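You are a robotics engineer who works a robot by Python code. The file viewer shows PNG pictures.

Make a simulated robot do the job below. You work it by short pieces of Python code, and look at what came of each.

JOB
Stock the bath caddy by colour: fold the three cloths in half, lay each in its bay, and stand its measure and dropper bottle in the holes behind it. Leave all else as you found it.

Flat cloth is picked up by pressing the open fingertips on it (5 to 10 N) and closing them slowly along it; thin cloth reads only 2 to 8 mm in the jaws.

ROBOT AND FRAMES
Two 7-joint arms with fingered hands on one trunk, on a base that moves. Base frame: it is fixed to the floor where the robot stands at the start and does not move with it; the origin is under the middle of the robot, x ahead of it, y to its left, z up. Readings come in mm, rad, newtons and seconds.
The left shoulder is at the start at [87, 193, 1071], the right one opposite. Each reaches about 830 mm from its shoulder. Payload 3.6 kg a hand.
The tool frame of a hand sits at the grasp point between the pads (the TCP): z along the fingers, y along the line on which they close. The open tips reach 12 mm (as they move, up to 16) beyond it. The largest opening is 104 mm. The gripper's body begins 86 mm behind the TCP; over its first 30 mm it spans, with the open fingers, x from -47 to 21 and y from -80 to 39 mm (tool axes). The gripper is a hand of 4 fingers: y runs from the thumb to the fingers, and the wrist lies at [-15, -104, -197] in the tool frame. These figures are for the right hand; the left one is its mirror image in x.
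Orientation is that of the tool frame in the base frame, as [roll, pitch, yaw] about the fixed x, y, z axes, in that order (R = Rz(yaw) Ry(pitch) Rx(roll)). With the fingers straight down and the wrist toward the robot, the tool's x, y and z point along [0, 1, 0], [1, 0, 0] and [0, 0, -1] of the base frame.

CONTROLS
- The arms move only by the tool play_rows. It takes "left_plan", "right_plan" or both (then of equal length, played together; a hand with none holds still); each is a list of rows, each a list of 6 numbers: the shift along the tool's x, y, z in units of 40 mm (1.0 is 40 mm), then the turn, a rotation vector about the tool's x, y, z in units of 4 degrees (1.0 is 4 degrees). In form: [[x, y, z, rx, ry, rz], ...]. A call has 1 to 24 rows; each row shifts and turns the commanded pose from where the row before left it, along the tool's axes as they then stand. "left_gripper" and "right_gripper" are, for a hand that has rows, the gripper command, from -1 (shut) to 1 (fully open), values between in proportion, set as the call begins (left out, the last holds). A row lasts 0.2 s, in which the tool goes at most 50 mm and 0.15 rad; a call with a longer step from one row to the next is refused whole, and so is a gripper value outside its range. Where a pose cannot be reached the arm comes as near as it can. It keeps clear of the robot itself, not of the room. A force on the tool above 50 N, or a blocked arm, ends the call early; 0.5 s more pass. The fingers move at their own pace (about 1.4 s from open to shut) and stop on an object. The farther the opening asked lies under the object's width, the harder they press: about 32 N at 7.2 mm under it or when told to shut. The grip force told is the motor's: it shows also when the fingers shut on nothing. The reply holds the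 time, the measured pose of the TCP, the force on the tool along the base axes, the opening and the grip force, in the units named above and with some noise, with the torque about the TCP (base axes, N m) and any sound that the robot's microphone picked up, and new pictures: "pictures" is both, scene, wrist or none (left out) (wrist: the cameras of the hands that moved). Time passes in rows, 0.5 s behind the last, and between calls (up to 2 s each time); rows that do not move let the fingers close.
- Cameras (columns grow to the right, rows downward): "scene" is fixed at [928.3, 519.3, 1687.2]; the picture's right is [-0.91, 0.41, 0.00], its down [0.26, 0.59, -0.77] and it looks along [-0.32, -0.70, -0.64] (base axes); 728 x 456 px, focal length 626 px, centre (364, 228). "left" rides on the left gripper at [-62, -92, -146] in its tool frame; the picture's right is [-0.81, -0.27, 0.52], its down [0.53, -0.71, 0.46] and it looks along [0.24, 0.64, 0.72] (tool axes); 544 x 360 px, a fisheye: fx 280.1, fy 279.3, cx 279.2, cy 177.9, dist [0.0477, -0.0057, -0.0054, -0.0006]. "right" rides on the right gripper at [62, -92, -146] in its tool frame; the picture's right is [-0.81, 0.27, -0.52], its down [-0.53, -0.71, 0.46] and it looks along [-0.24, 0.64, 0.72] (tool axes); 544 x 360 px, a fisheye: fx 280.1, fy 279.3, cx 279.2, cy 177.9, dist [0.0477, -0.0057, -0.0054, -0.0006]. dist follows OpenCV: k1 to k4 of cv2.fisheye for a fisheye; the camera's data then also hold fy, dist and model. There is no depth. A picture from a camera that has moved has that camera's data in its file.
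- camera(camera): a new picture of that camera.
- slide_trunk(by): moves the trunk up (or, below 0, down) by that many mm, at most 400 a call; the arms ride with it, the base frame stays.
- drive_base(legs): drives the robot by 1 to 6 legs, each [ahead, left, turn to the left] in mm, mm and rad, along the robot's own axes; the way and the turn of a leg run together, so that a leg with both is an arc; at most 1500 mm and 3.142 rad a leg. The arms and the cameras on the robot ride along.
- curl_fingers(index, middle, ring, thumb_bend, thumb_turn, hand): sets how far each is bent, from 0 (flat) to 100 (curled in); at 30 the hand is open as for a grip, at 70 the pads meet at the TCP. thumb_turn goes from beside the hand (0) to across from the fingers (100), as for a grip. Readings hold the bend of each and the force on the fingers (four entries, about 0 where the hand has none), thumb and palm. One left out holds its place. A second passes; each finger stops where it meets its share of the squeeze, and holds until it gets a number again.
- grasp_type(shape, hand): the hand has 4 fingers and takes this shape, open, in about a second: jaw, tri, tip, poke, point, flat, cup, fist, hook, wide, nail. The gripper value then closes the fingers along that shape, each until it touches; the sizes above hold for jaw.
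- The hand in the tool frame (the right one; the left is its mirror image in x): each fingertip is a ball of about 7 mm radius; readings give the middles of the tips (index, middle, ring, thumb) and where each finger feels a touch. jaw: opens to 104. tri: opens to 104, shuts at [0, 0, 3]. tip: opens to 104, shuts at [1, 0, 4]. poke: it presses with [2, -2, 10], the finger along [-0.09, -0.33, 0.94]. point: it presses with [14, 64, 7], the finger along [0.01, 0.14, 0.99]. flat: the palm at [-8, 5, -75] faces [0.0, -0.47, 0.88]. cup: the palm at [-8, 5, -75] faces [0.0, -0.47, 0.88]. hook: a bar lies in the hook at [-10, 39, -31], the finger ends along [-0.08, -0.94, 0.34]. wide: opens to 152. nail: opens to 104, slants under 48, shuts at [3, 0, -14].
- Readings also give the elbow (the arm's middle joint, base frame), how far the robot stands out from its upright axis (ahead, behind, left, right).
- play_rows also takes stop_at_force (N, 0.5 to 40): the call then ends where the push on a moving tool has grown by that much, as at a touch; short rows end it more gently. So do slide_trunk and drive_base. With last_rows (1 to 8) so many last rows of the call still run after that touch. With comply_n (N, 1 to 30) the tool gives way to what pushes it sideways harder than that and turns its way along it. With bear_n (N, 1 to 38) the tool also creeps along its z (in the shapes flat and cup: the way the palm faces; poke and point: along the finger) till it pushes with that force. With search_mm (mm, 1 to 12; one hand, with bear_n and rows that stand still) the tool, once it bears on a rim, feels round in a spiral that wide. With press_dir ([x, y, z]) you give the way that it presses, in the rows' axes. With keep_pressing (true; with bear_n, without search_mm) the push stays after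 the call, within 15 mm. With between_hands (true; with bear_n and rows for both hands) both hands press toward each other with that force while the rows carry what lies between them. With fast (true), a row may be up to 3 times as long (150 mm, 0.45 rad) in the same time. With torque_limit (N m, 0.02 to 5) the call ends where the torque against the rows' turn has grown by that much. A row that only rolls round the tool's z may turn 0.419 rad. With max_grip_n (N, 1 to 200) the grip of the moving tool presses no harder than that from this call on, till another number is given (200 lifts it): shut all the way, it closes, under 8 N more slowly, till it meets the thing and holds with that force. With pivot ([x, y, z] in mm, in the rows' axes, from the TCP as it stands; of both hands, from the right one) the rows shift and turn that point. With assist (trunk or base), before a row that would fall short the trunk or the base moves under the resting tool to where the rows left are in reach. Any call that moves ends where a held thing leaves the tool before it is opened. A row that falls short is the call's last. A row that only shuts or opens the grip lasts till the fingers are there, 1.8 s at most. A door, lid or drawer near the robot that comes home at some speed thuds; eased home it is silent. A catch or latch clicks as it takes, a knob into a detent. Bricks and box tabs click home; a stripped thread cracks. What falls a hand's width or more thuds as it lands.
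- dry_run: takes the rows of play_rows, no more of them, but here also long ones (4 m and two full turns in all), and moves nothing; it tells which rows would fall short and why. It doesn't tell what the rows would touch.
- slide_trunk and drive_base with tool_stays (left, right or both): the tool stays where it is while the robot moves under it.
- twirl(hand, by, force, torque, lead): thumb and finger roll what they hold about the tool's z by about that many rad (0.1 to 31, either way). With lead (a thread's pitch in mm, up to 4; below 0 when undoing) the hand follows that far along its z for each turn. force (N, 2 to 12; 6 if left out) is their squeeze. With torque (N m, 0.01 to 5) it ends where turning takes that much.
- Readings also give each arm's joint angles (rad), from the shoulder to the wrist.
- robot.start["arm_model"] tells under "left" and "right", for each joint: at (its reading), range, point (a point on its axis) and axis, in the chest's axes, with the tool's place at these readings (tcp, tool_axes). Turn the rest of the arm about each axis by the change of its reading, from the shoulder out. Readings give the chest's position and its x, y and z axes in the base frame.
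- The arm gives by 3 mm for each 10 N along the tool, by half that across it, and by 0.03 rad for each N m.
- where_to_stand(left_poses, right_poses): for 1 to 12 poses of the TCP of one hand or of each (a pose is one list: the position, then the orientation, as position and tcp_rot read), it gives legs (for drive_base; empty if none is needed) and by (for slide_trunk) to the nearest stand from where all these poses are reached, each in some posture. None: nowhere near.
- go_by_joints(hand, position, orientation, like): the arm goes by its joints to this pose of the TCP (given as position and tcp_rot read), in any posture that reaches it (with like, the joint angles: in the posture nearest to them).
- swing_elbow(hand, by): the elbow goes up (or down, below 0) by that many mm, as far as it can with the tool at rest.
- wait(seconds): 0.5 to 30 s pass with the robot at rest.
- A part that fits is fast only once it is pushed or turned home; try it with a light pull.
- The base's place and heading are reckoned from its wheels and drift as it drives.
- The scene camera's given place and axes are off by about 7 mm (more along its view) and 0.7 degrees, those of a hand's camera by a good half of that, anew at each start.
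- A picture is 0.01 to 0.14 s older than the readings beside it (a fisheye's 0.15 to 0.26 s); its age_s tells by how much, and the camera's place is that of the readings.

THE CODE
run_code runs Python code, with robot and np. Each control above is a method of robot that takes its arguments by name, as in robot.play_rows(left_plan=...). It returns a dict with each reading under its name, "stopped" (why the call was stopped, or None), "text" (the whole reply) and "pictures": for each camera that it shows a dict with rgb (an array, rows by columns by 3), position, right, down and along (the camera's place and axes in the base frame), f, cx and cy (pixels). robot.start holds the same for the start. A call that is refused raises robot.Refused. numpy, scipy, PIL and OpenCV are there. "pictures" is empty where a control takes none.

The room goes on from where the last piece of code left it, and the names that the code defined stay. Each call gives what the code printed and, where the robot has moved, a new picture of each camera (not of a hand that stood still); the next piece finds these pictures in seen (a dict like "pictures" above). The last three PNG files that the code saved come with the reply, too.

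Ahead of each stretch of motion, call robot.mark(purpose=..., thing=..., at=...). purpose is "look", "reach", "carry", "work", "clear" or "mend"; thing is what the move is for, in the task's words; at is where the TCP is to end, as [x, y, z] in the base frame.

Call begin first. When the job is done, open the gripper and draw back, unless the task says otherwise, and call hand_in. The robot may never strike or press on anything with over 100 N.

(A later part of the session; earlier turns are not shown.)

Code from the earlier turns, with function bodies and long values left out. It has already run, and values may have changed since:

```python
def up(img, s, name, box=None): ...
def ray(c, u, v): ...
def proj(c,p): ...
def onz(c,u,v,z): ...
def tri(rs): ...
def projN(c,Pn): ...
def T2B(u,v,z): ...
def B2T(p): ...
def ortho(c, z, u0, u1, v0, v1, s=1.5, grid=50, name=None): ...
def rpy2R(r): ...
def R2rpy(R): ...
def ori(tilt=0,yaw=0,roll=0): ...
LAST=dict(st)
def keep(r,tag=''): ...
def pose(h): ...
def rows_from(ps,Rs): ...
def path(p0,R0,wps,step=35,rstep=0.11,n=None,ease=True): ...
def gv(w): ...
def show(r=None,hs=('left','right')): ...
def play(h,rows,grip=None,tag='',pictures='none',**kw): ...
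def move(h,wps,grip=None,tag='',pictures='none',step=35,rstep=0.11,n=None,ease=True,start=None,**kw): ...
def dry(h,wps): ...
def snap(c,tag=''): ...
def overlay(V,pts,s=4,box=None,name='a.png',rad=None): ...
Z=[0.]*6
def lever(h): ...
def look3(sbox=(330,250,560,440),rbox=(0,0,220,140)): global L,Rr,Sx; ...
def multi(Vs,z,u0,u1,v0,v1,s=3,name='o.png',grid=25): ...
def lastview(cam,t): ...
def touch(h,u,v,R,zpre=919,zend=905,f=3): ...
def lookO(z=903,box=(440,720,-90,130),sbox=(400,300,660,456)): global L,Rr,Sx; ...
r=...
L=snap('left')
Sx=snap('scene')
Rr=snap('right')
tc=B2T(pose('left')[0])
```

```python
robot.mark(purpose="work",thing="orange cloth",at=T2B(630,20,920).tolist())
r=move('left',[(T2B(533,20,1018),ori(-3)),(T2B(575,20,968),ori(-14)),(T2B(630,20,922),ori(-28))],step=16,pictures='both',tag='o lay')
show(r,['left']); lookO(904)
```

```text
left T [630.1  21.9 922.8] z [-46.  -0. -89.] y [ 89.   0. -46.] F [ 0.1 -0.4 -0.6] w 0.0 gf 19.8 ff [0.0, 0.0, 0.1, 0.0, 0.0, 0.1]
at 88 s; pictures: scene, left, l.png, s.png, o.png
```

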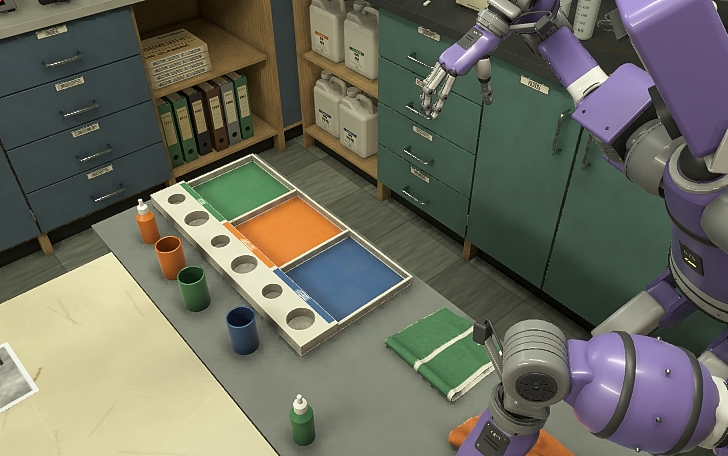

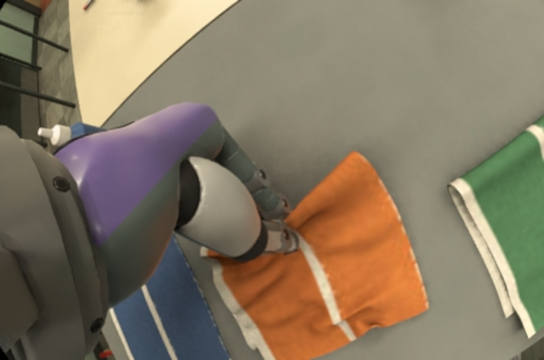

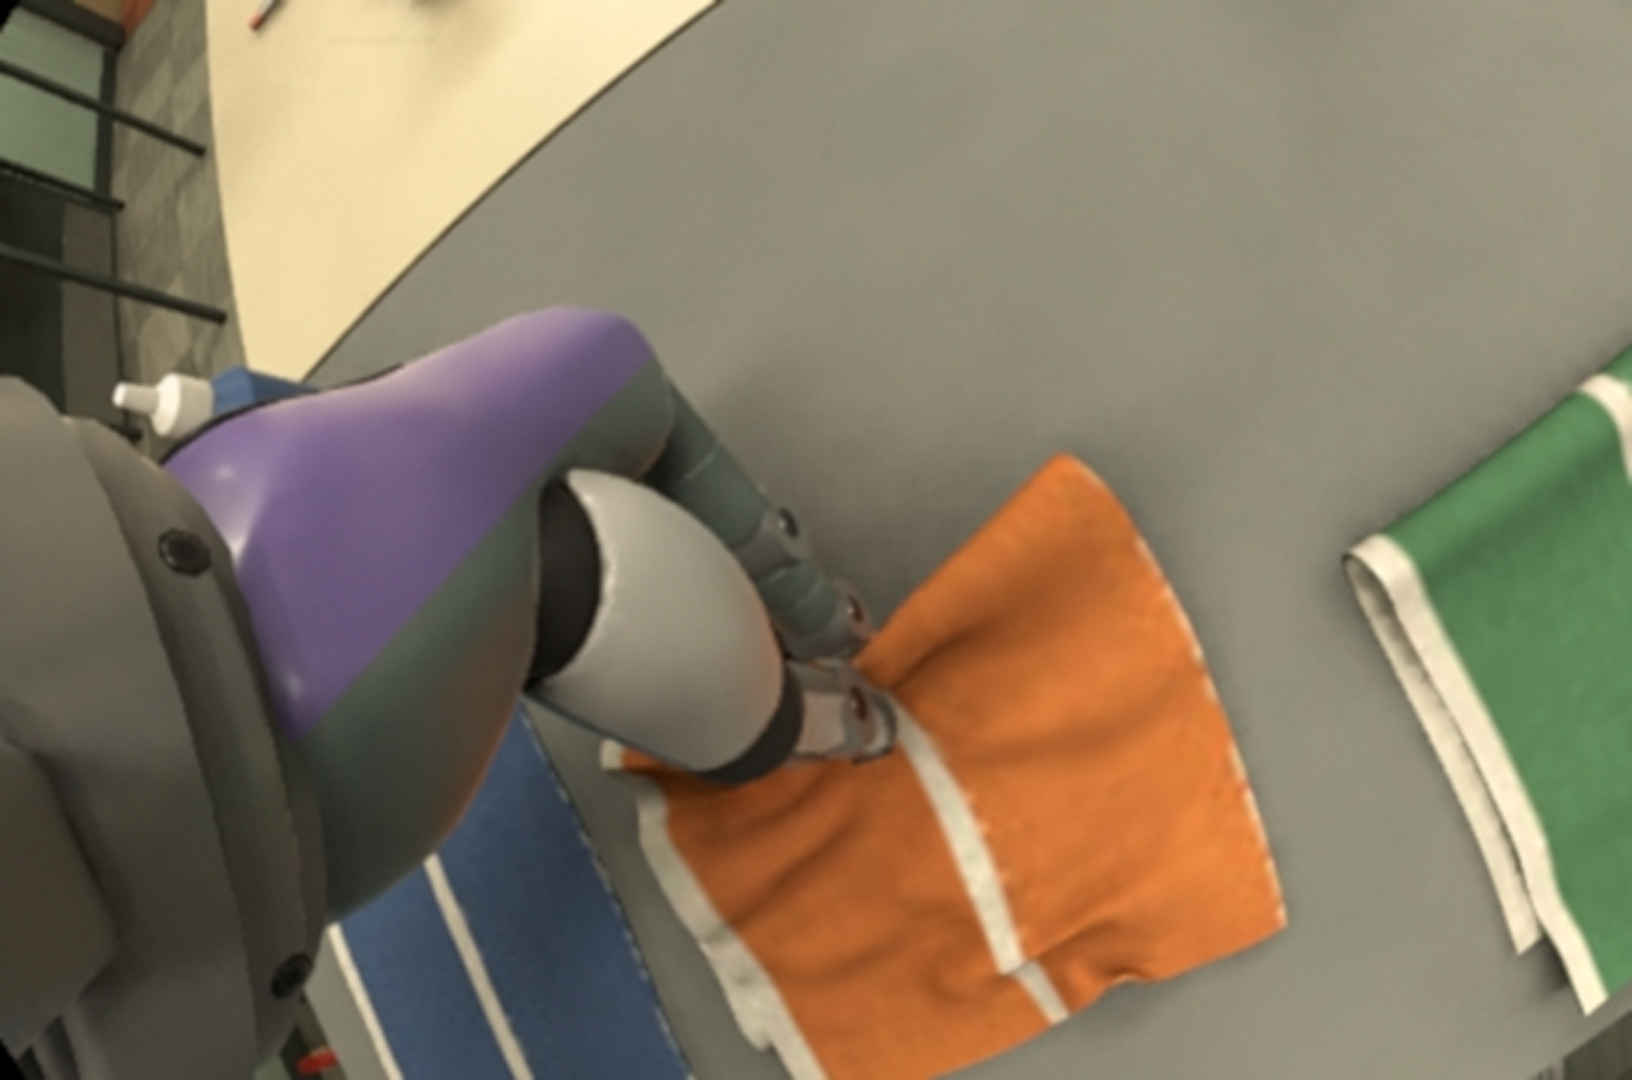

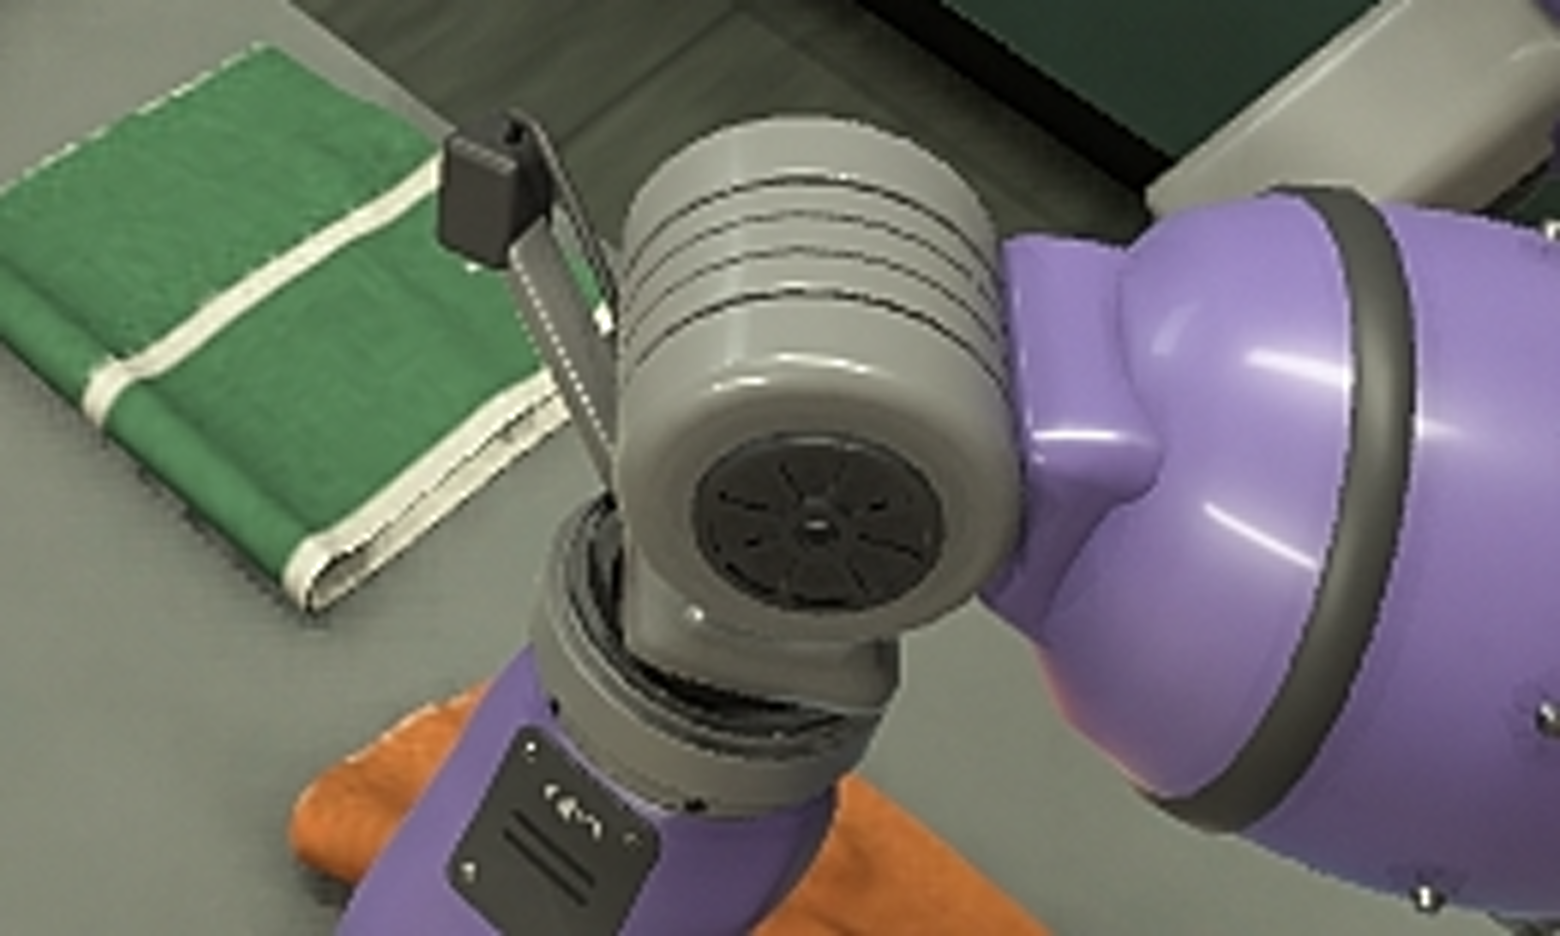

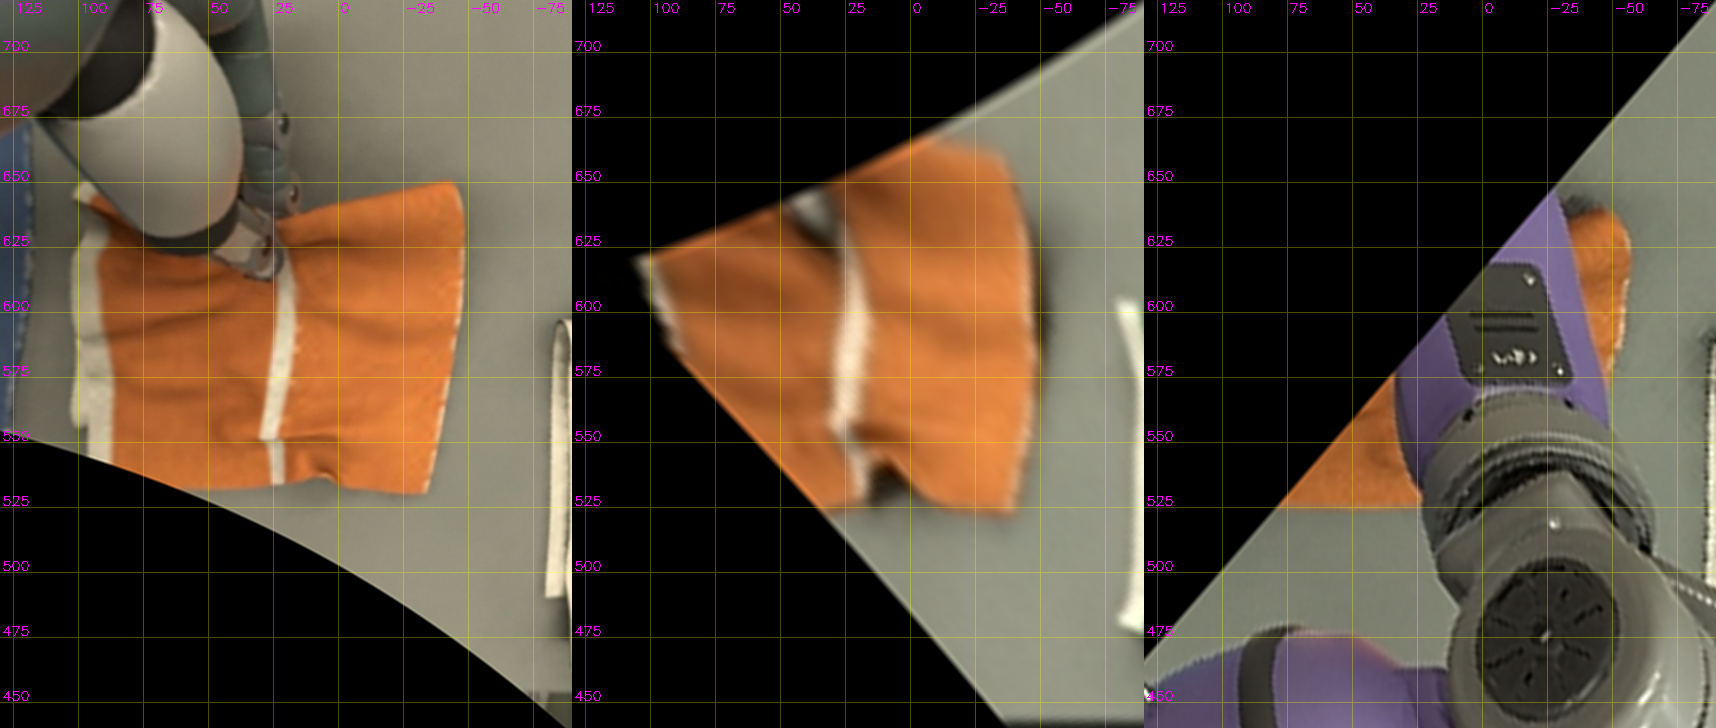

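```python
robot.mark(purpose="clear",thing="orange cloth",at=T2B(630,40,975).tolist())
r=move('left',[(T2B(633,21,925),ori(-20))],grip=gv(36),max_grip_n=200,n=3,ease=False)
r=move('left',[(T2B(636,24,950),ori(-14)),(T2B(625,70,985),ori(-6))],step=20,pictures='both',tag='o rel2')
show(r,['left']); lookO(904,box=(440,780,-90,300))
multi([L,Sx],904,440,780,-90,300,s=2.2)
```

```text
left T [626.1  72.  982.6] z [-11.   0. -99.] y [ 99.  -0. -11.] F [ 0.7  0.4 -0.9] w 36.8 gf 0.1 ff [0.0, 0.1, 0.0, 0.0, 0.0, 0.1]
at 91 s; pictures: scene, left, l.png, s.png, o.png
```

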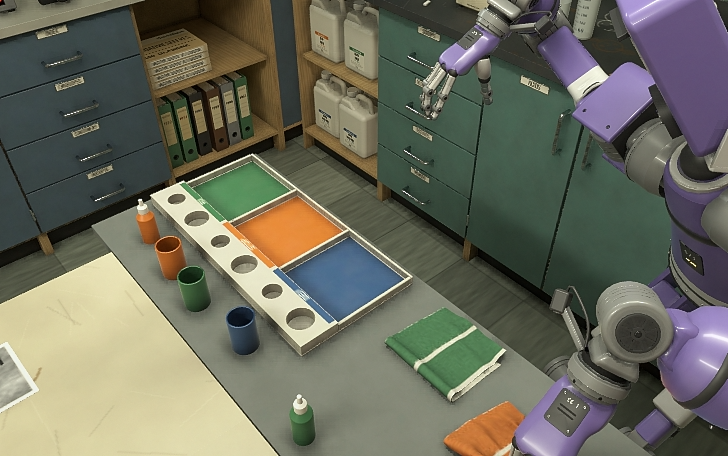

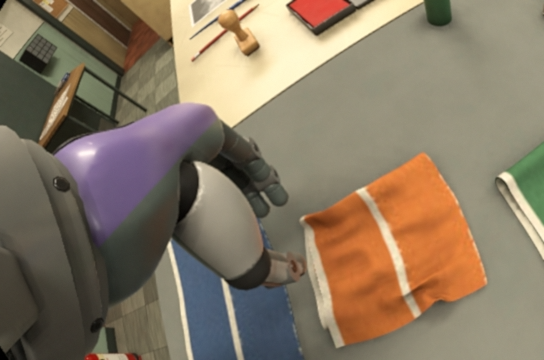

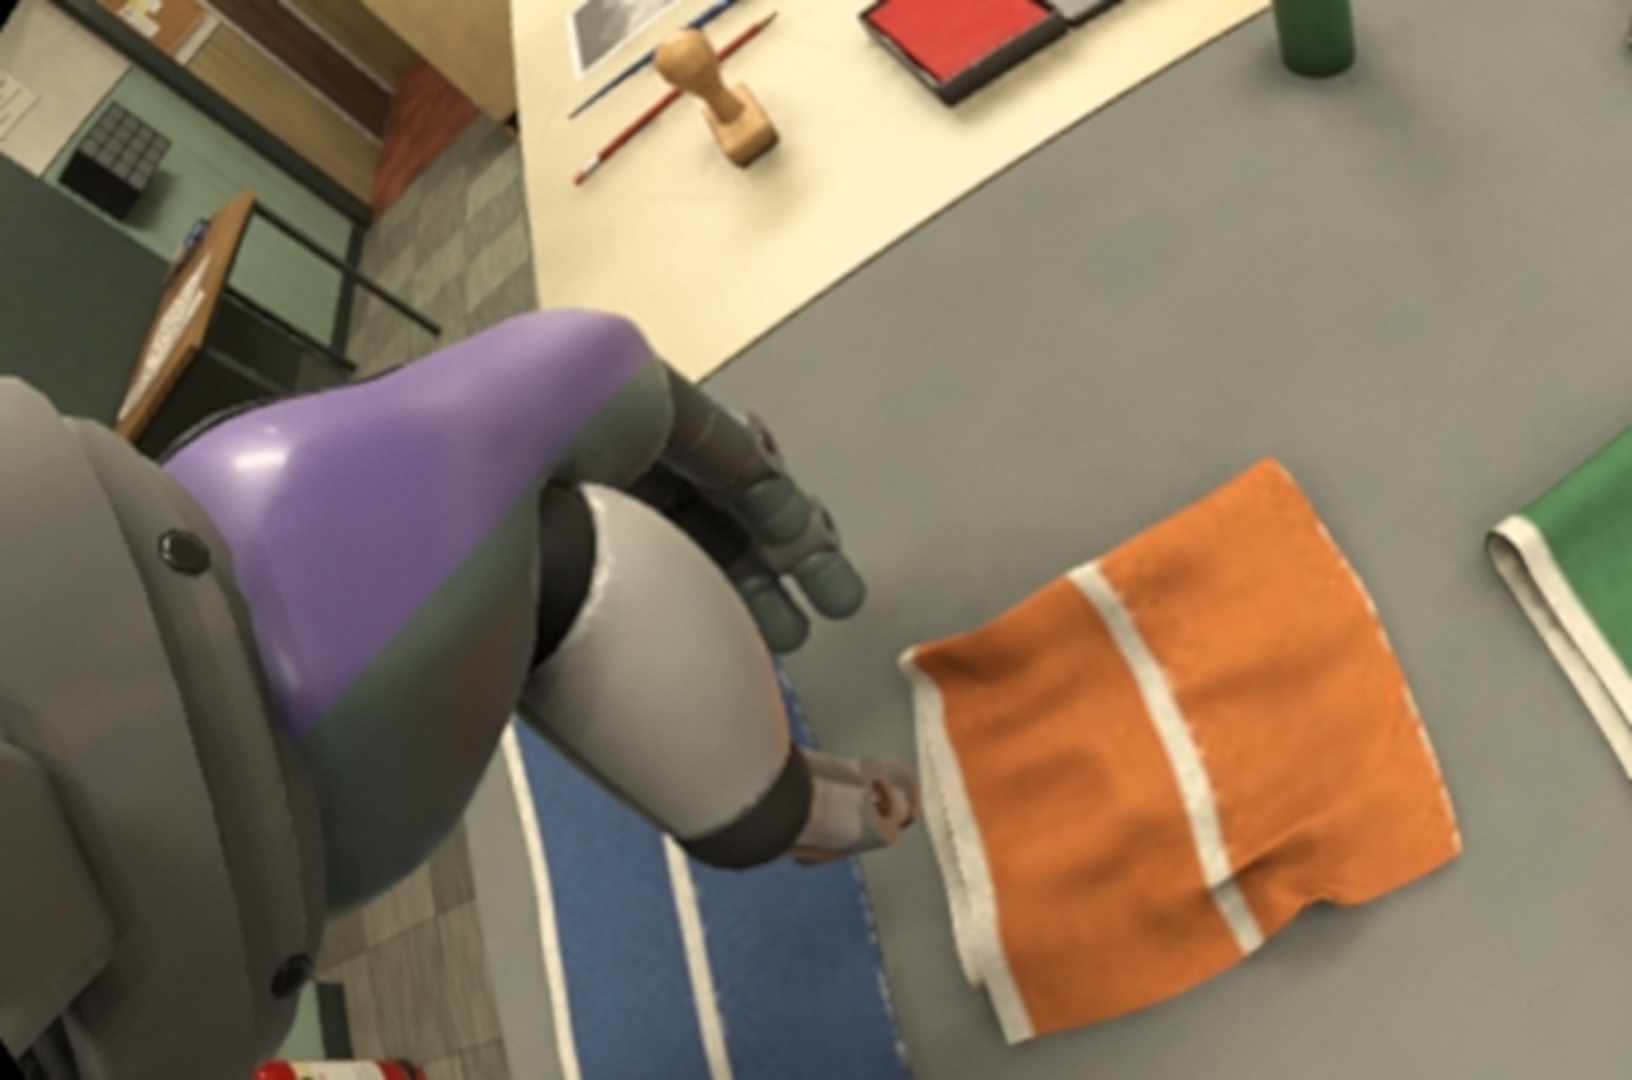

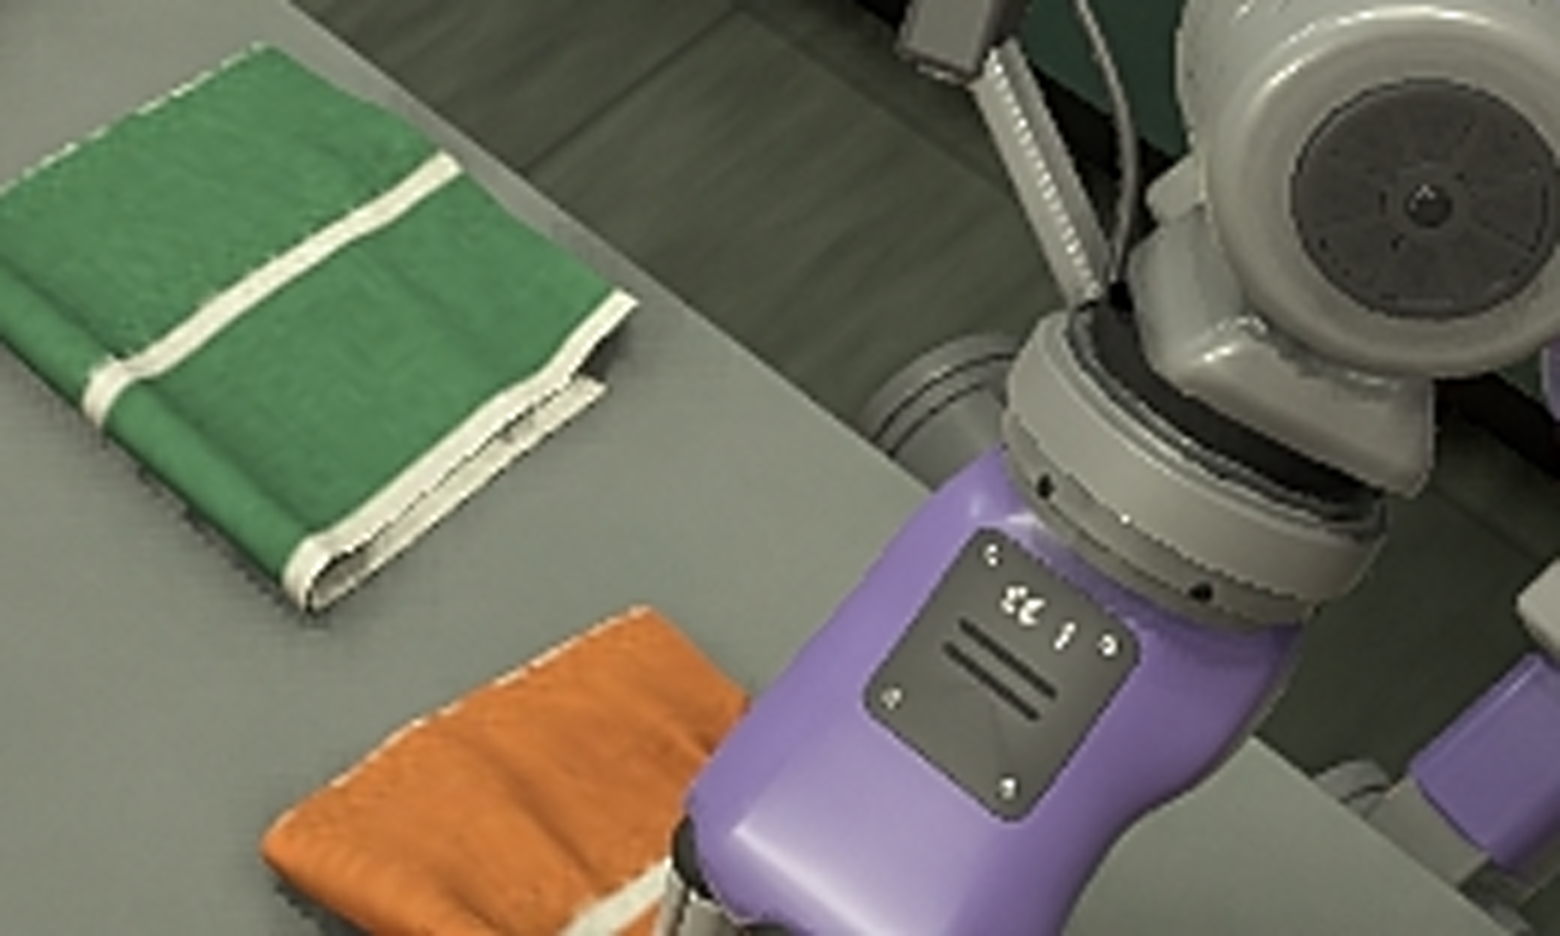

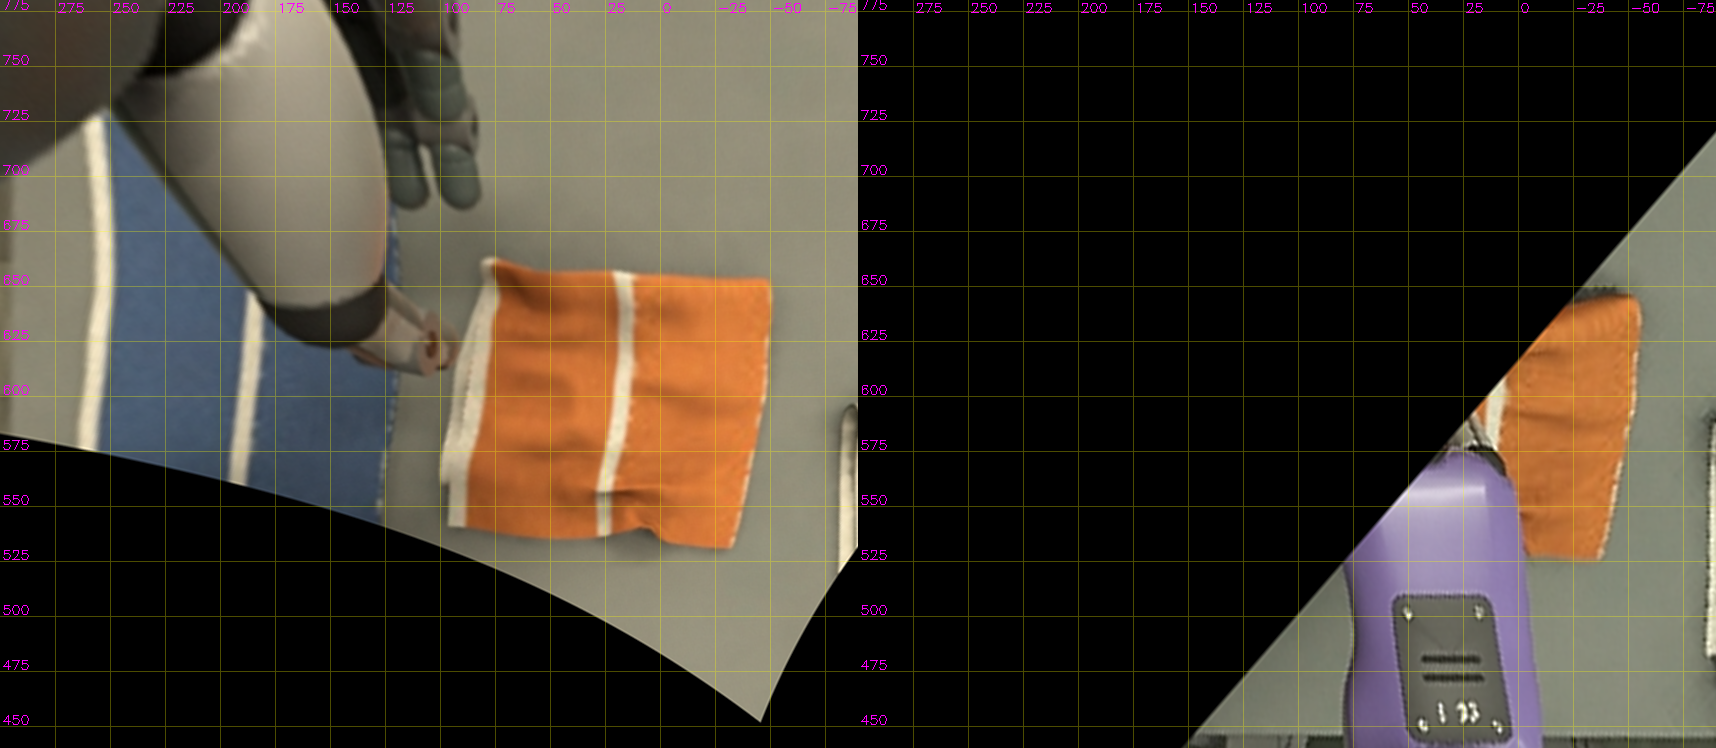

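```python
robot.mark(purpose="reach",thing="blue cloth",at=T2B(609,189,912).tolist())
r=move('left',[(T2B(612,160,975),ori(-2)),(T2B(609,188,940),ori(0.5))],grip=gv(62),step=25,pictures='wrist',tag='b hover')
show(r,['left']); L=snap('left'); up(L['rgb'],3,'l.png')
multi([L,lastview('left',72),lastview('left',35)],901.5,440,780,100,310,s=2.6)
```

```text
left T [607.4 186.9 942.5] z [  -0.    0. -100.] y [100.  -0.  -0.] F [-0.2 -0.4 -0.1] w 59.4 gf 0.0 ff [0.0, 0.1, 0.0, 0.0, 0.1, 0.1]
at 93 s; pictures: scene, left, l.png, o.png
```

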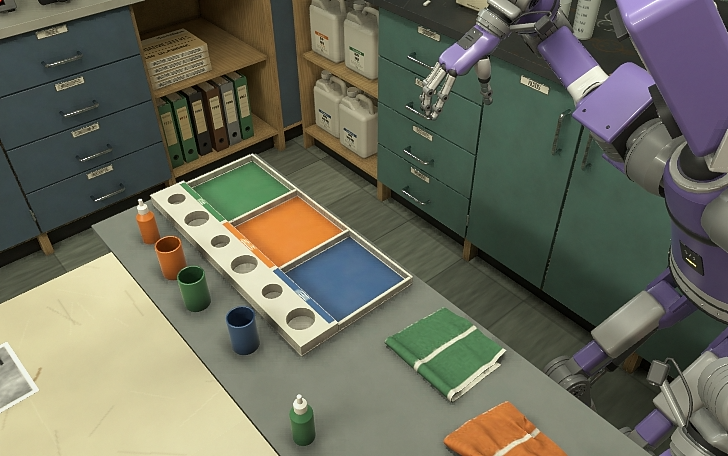

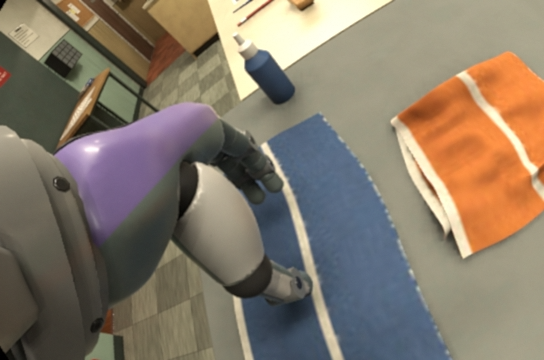

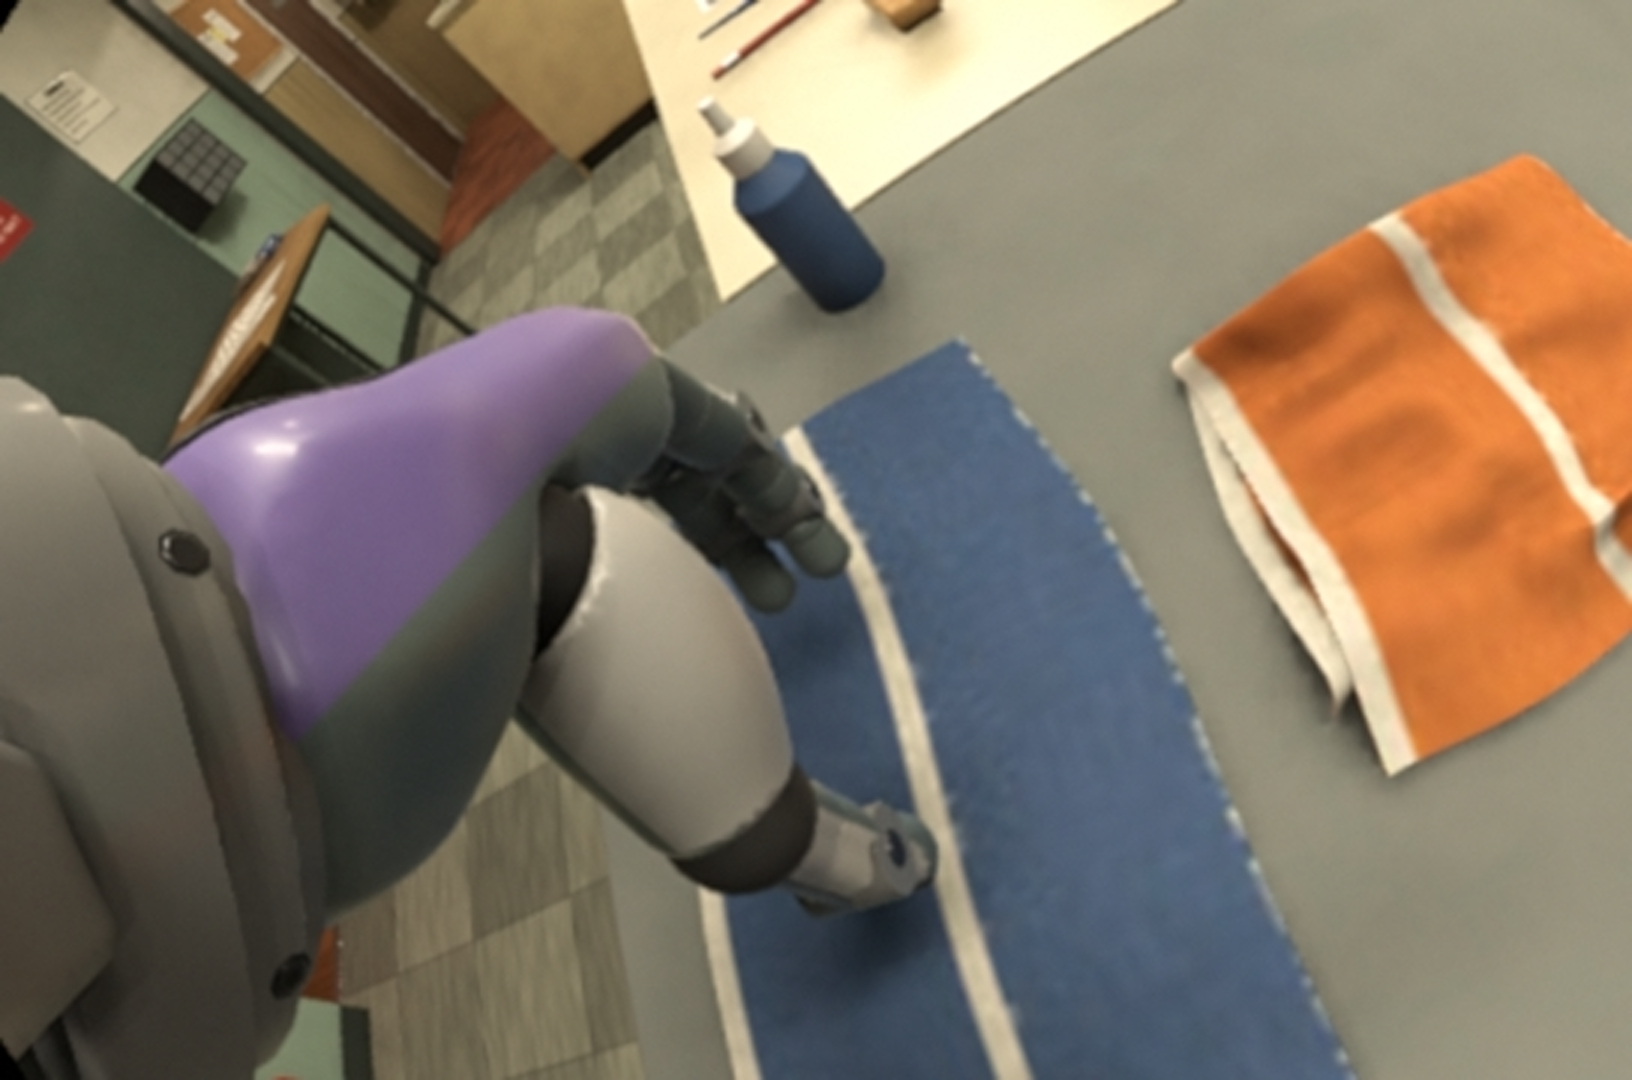

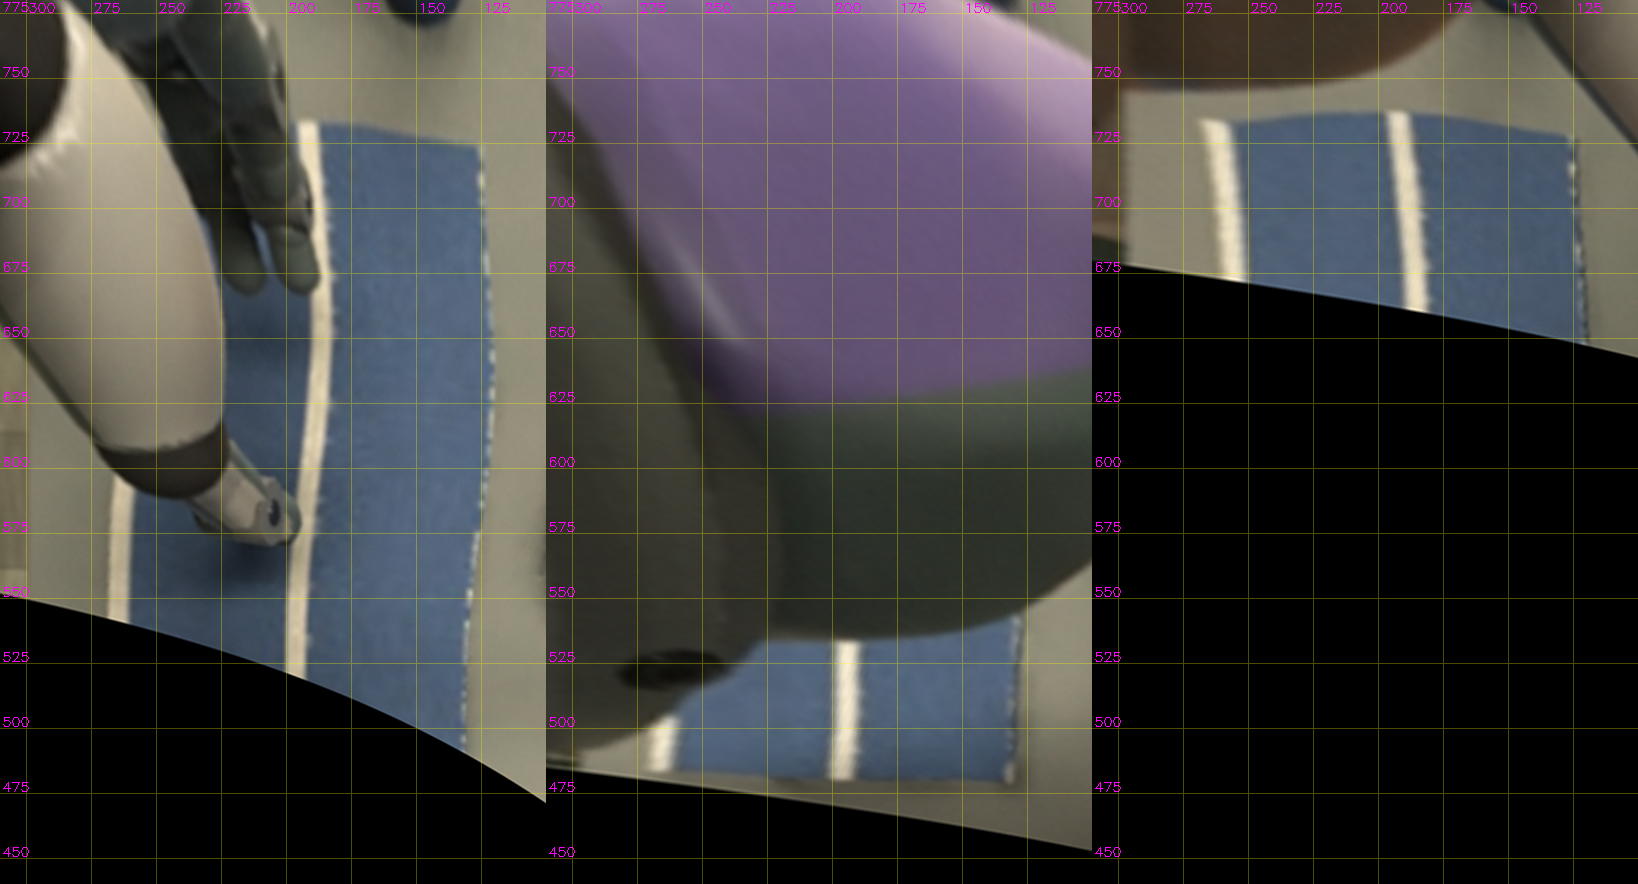

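```python
r=touch('left',606,192,ori(0.5),f=2.5); show(r,['left'])
r=play('left',[Z]*3,bear_n=5,keep_pressing=True); show(r,['left']); print(lever('left'),LAST['left_fingertips'])
r=play('left',[Z]*3,grip=gv(42),max_grip_n=7.5,bear_n=5,keep_pressing=True); show(r,['left']); print(lever('left'),LAST['left_fingertips'])
L=snap('left'); up(L['rgb'],4,'a.png',(180,100,440,360))
```

```text
STOPPED: stopped in row 4 (left hand): the force on the tool changed by as much as was asked; the commanded pose now lies on the row's line, as far along as the tool got
left T [607.5 192.1 912.3] z [   1.    0. -100.] y [100.   0.   1.] F [-0.3  0.7  0.3] w 59.4 gf 0.0 ff [0.0, 0.0, 0.0, 0.0, 0.0, 0.0]
left T [607.8 192.1 912.4] z [   1.   -0. -100.] y [100.  -0.   1.] F [ 0.7 -0.6  6.1] w 63.0 gf 0.1 ff [0.1, 0.0, 0.1, 0.1, 0.0, 0.0]
Fz 6.1  ru -35.2 rv -3.2 [[-6.6, 38.5, 4.4], [11.9, 38.3, 3.8], [27.8, 38.1, 0.2], [-0.2, -39.5, 2.4]]
left T [606.  192.1 912.1] z [   1.   -0. -100.] y [100.  -0.   1.] F [-3.3  0.2  3.9] w 47.2 gf 7.2 ff [0.0, 0.0, 0.0, 0.0, 0.0, 0.1]
Fz 3.9  ru -41.8 rv 12.5 [[-6.0, 24.8, 4.1], [10.9, 29.6, 2.5], [27.3, 26.7, 0.3], [0.8, -34.1, 2.8]]
at 98 s; pictures: scene, left, a.png
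```

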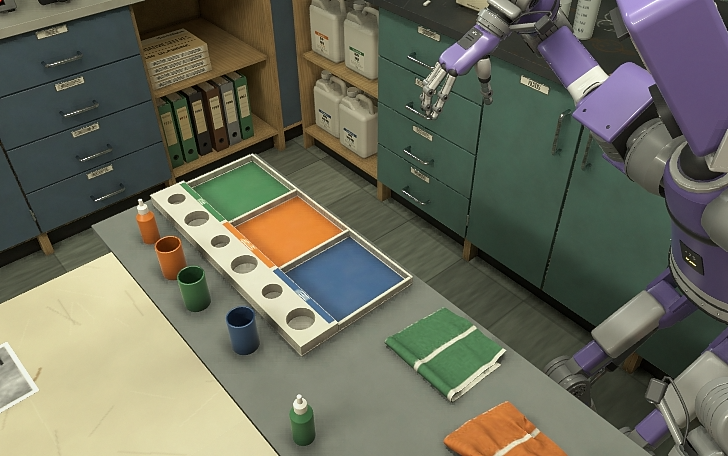

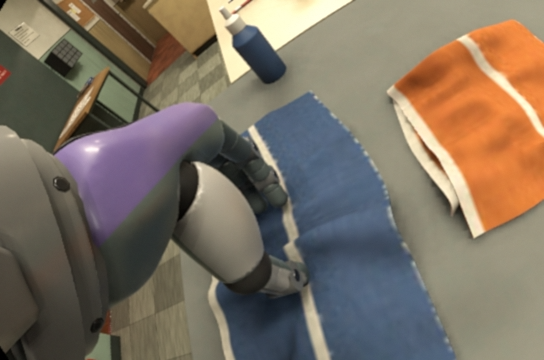

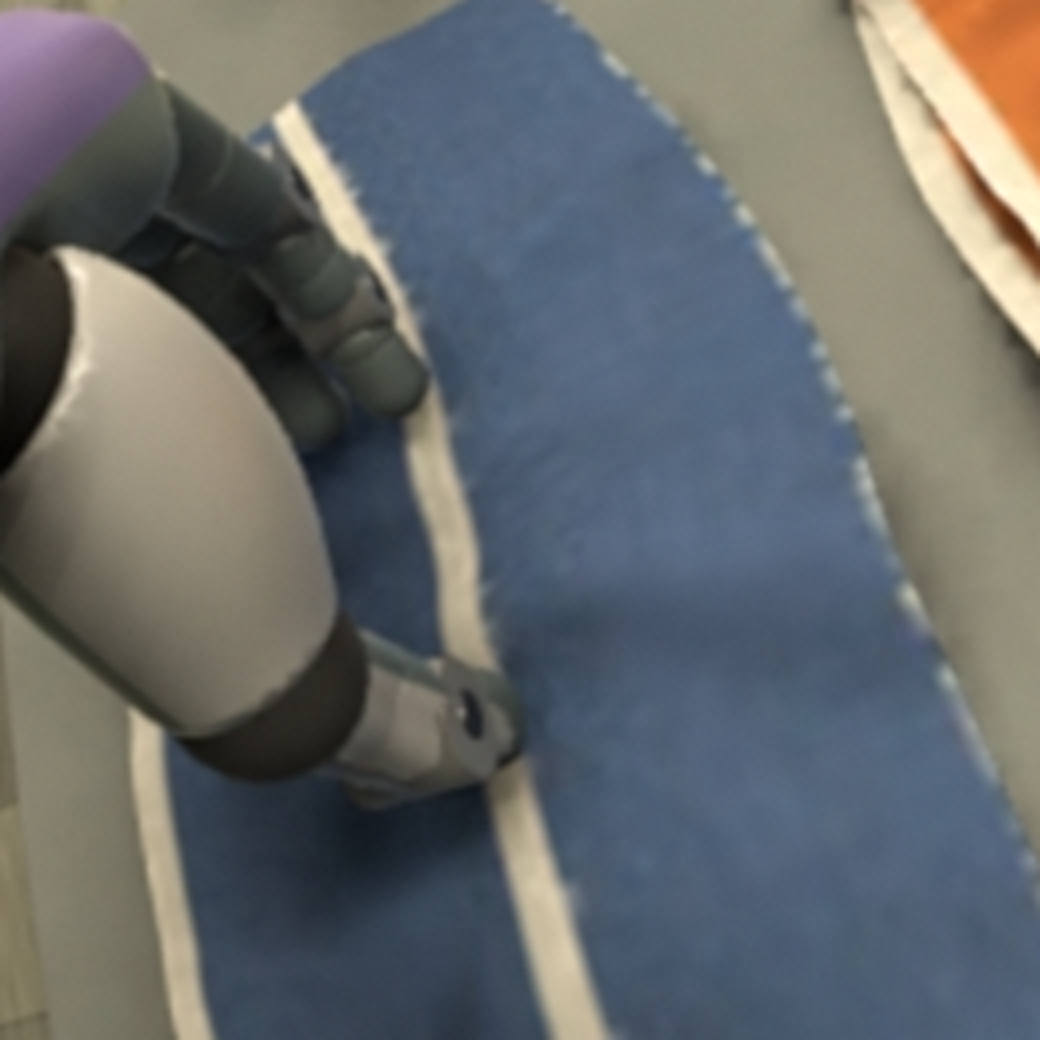

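```python
r=play('left',[Z]*4,grip=gv(22),max_grip_n=7.5,bear_n=3,keep_pressing=True); show(r,['left']); print(lever('left'),LAST['left_fingertips'])
L=snap('left'); up(L['rgb'],4,'a.png',(180,100,440,360))
```

```text
left T [608.1 192.3 911.6] z [   2.    0. -100.] y [100.   0.   2.] F [ 1.3 -0.1  3.8] w 17.3 gf 2.4 ff [0.0, 0.0, 0.0, 0.0, 0.0, 0.1]
Fz 3.8  ru 19.9 rv 2.3 [[-5.9, 11.3, 3.3], [10.5, 14.3, 2.5], [27.5, 9.0, 1.6], [-0.7, -12.7, 0.8]]
at 100 s; pictures: scene, left, a.png
```

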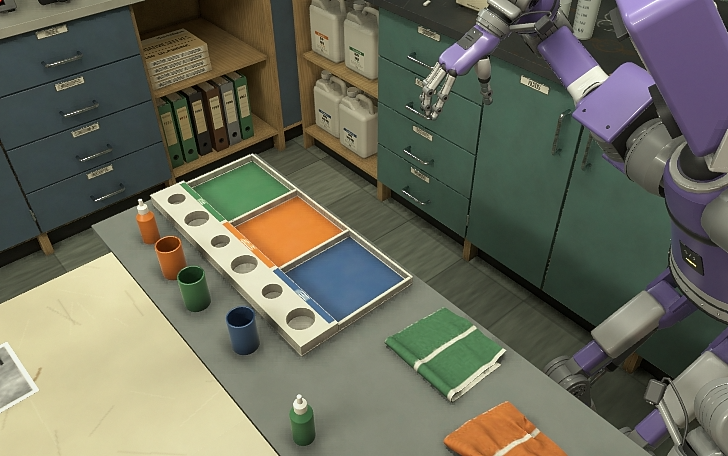

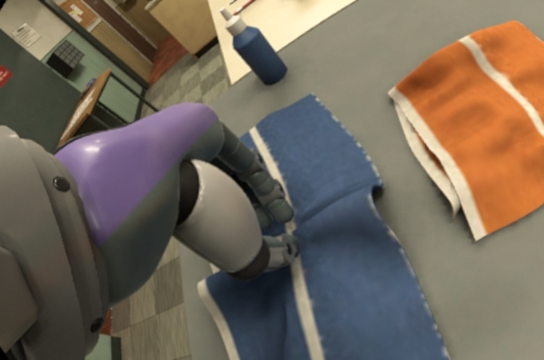

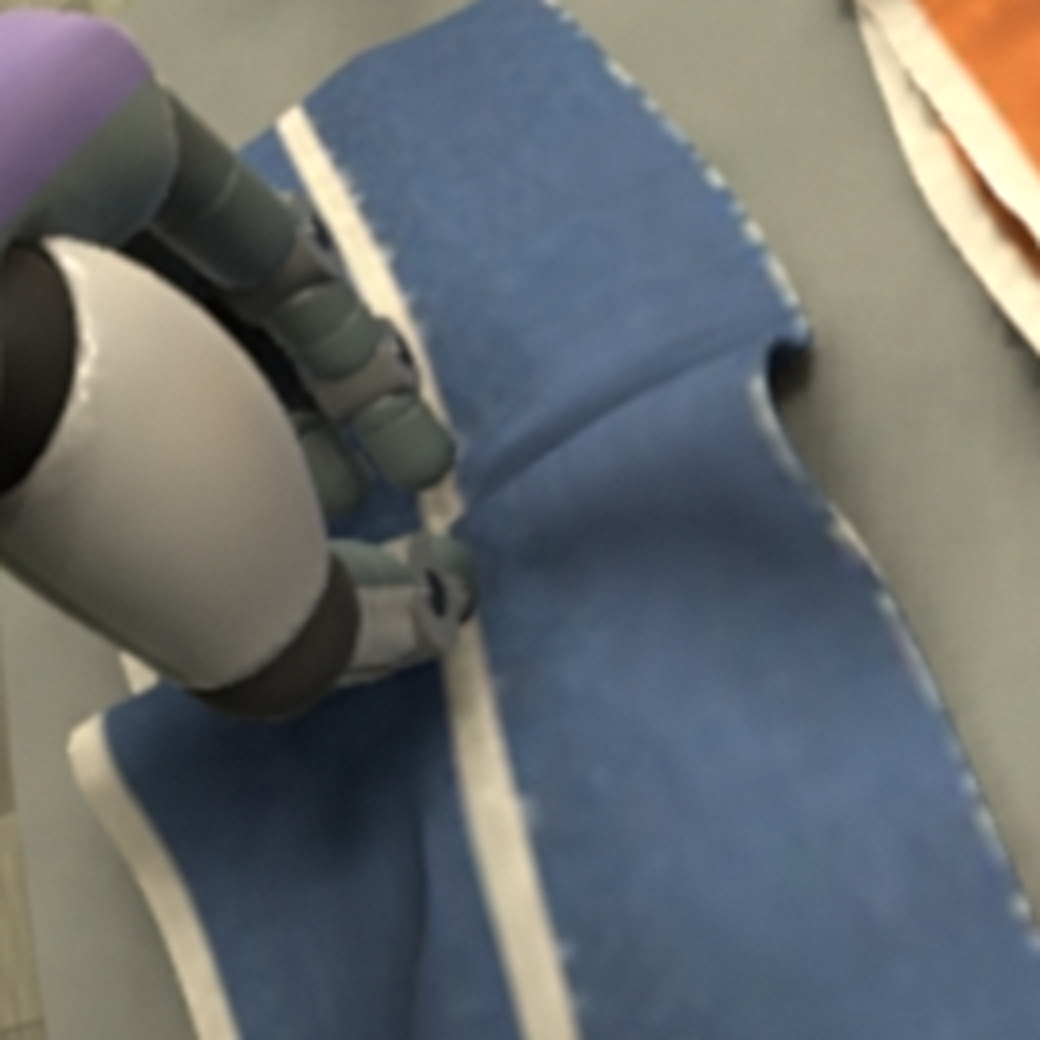

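```python
r=play('left',[Z]*5,grip=-1,max_grip_n=7.5,bear_n=4,keep_pressing=True); show(r,['left']); print(lever('left'),LAST['left_fingertips'])
L=snap('left'); up(L['rgb'],4,'a.png',(180,100,440,360))
r=play('left',[Z]*2,grip=-1,max_grip_n=20); show(r,['left']); print(lever('left'),LAST['left_fingertips'])
L=snap('left'); up(L['rgb'],4,'b.png',(180,100,440,360))
```

```text
left T [606.2 192.1 910.7] z [   2.    0. -100.] y [100.   0.   2.] F [ 1.4 -0.7  4.4] w 9.6 gf 7.5 ff [0.0, 0.0, 0.0, 0.1, 0.1, 0.0]
Fz 4.4  ru 2.2 rv -0.6 [[-5.9, 5.1, 1.7], [11.1, 8.7, 2.7], [27.6, 6.0, 1.2], [0.7, -7.5, 0.2]]
left T [607.8 192.  911.5] z [   2.    0. -100.] y [100.   0.   2.] F [0.3 0.5 6.4] w 0.6 gf 20.0 ff [0.0, 0.1, 0.1, 0.0, 0.0, 0.0]
Fz 6.4  ru -0.0 rv 0.0 [[-8.5, 1.0, 2.8], [11.1, 3.8, 2.1], [27.5, 0.9, 0.7], [-0.3, -1.9, -0.7]]
at 103 s; pictures: scene, left, a.png, b.png
```

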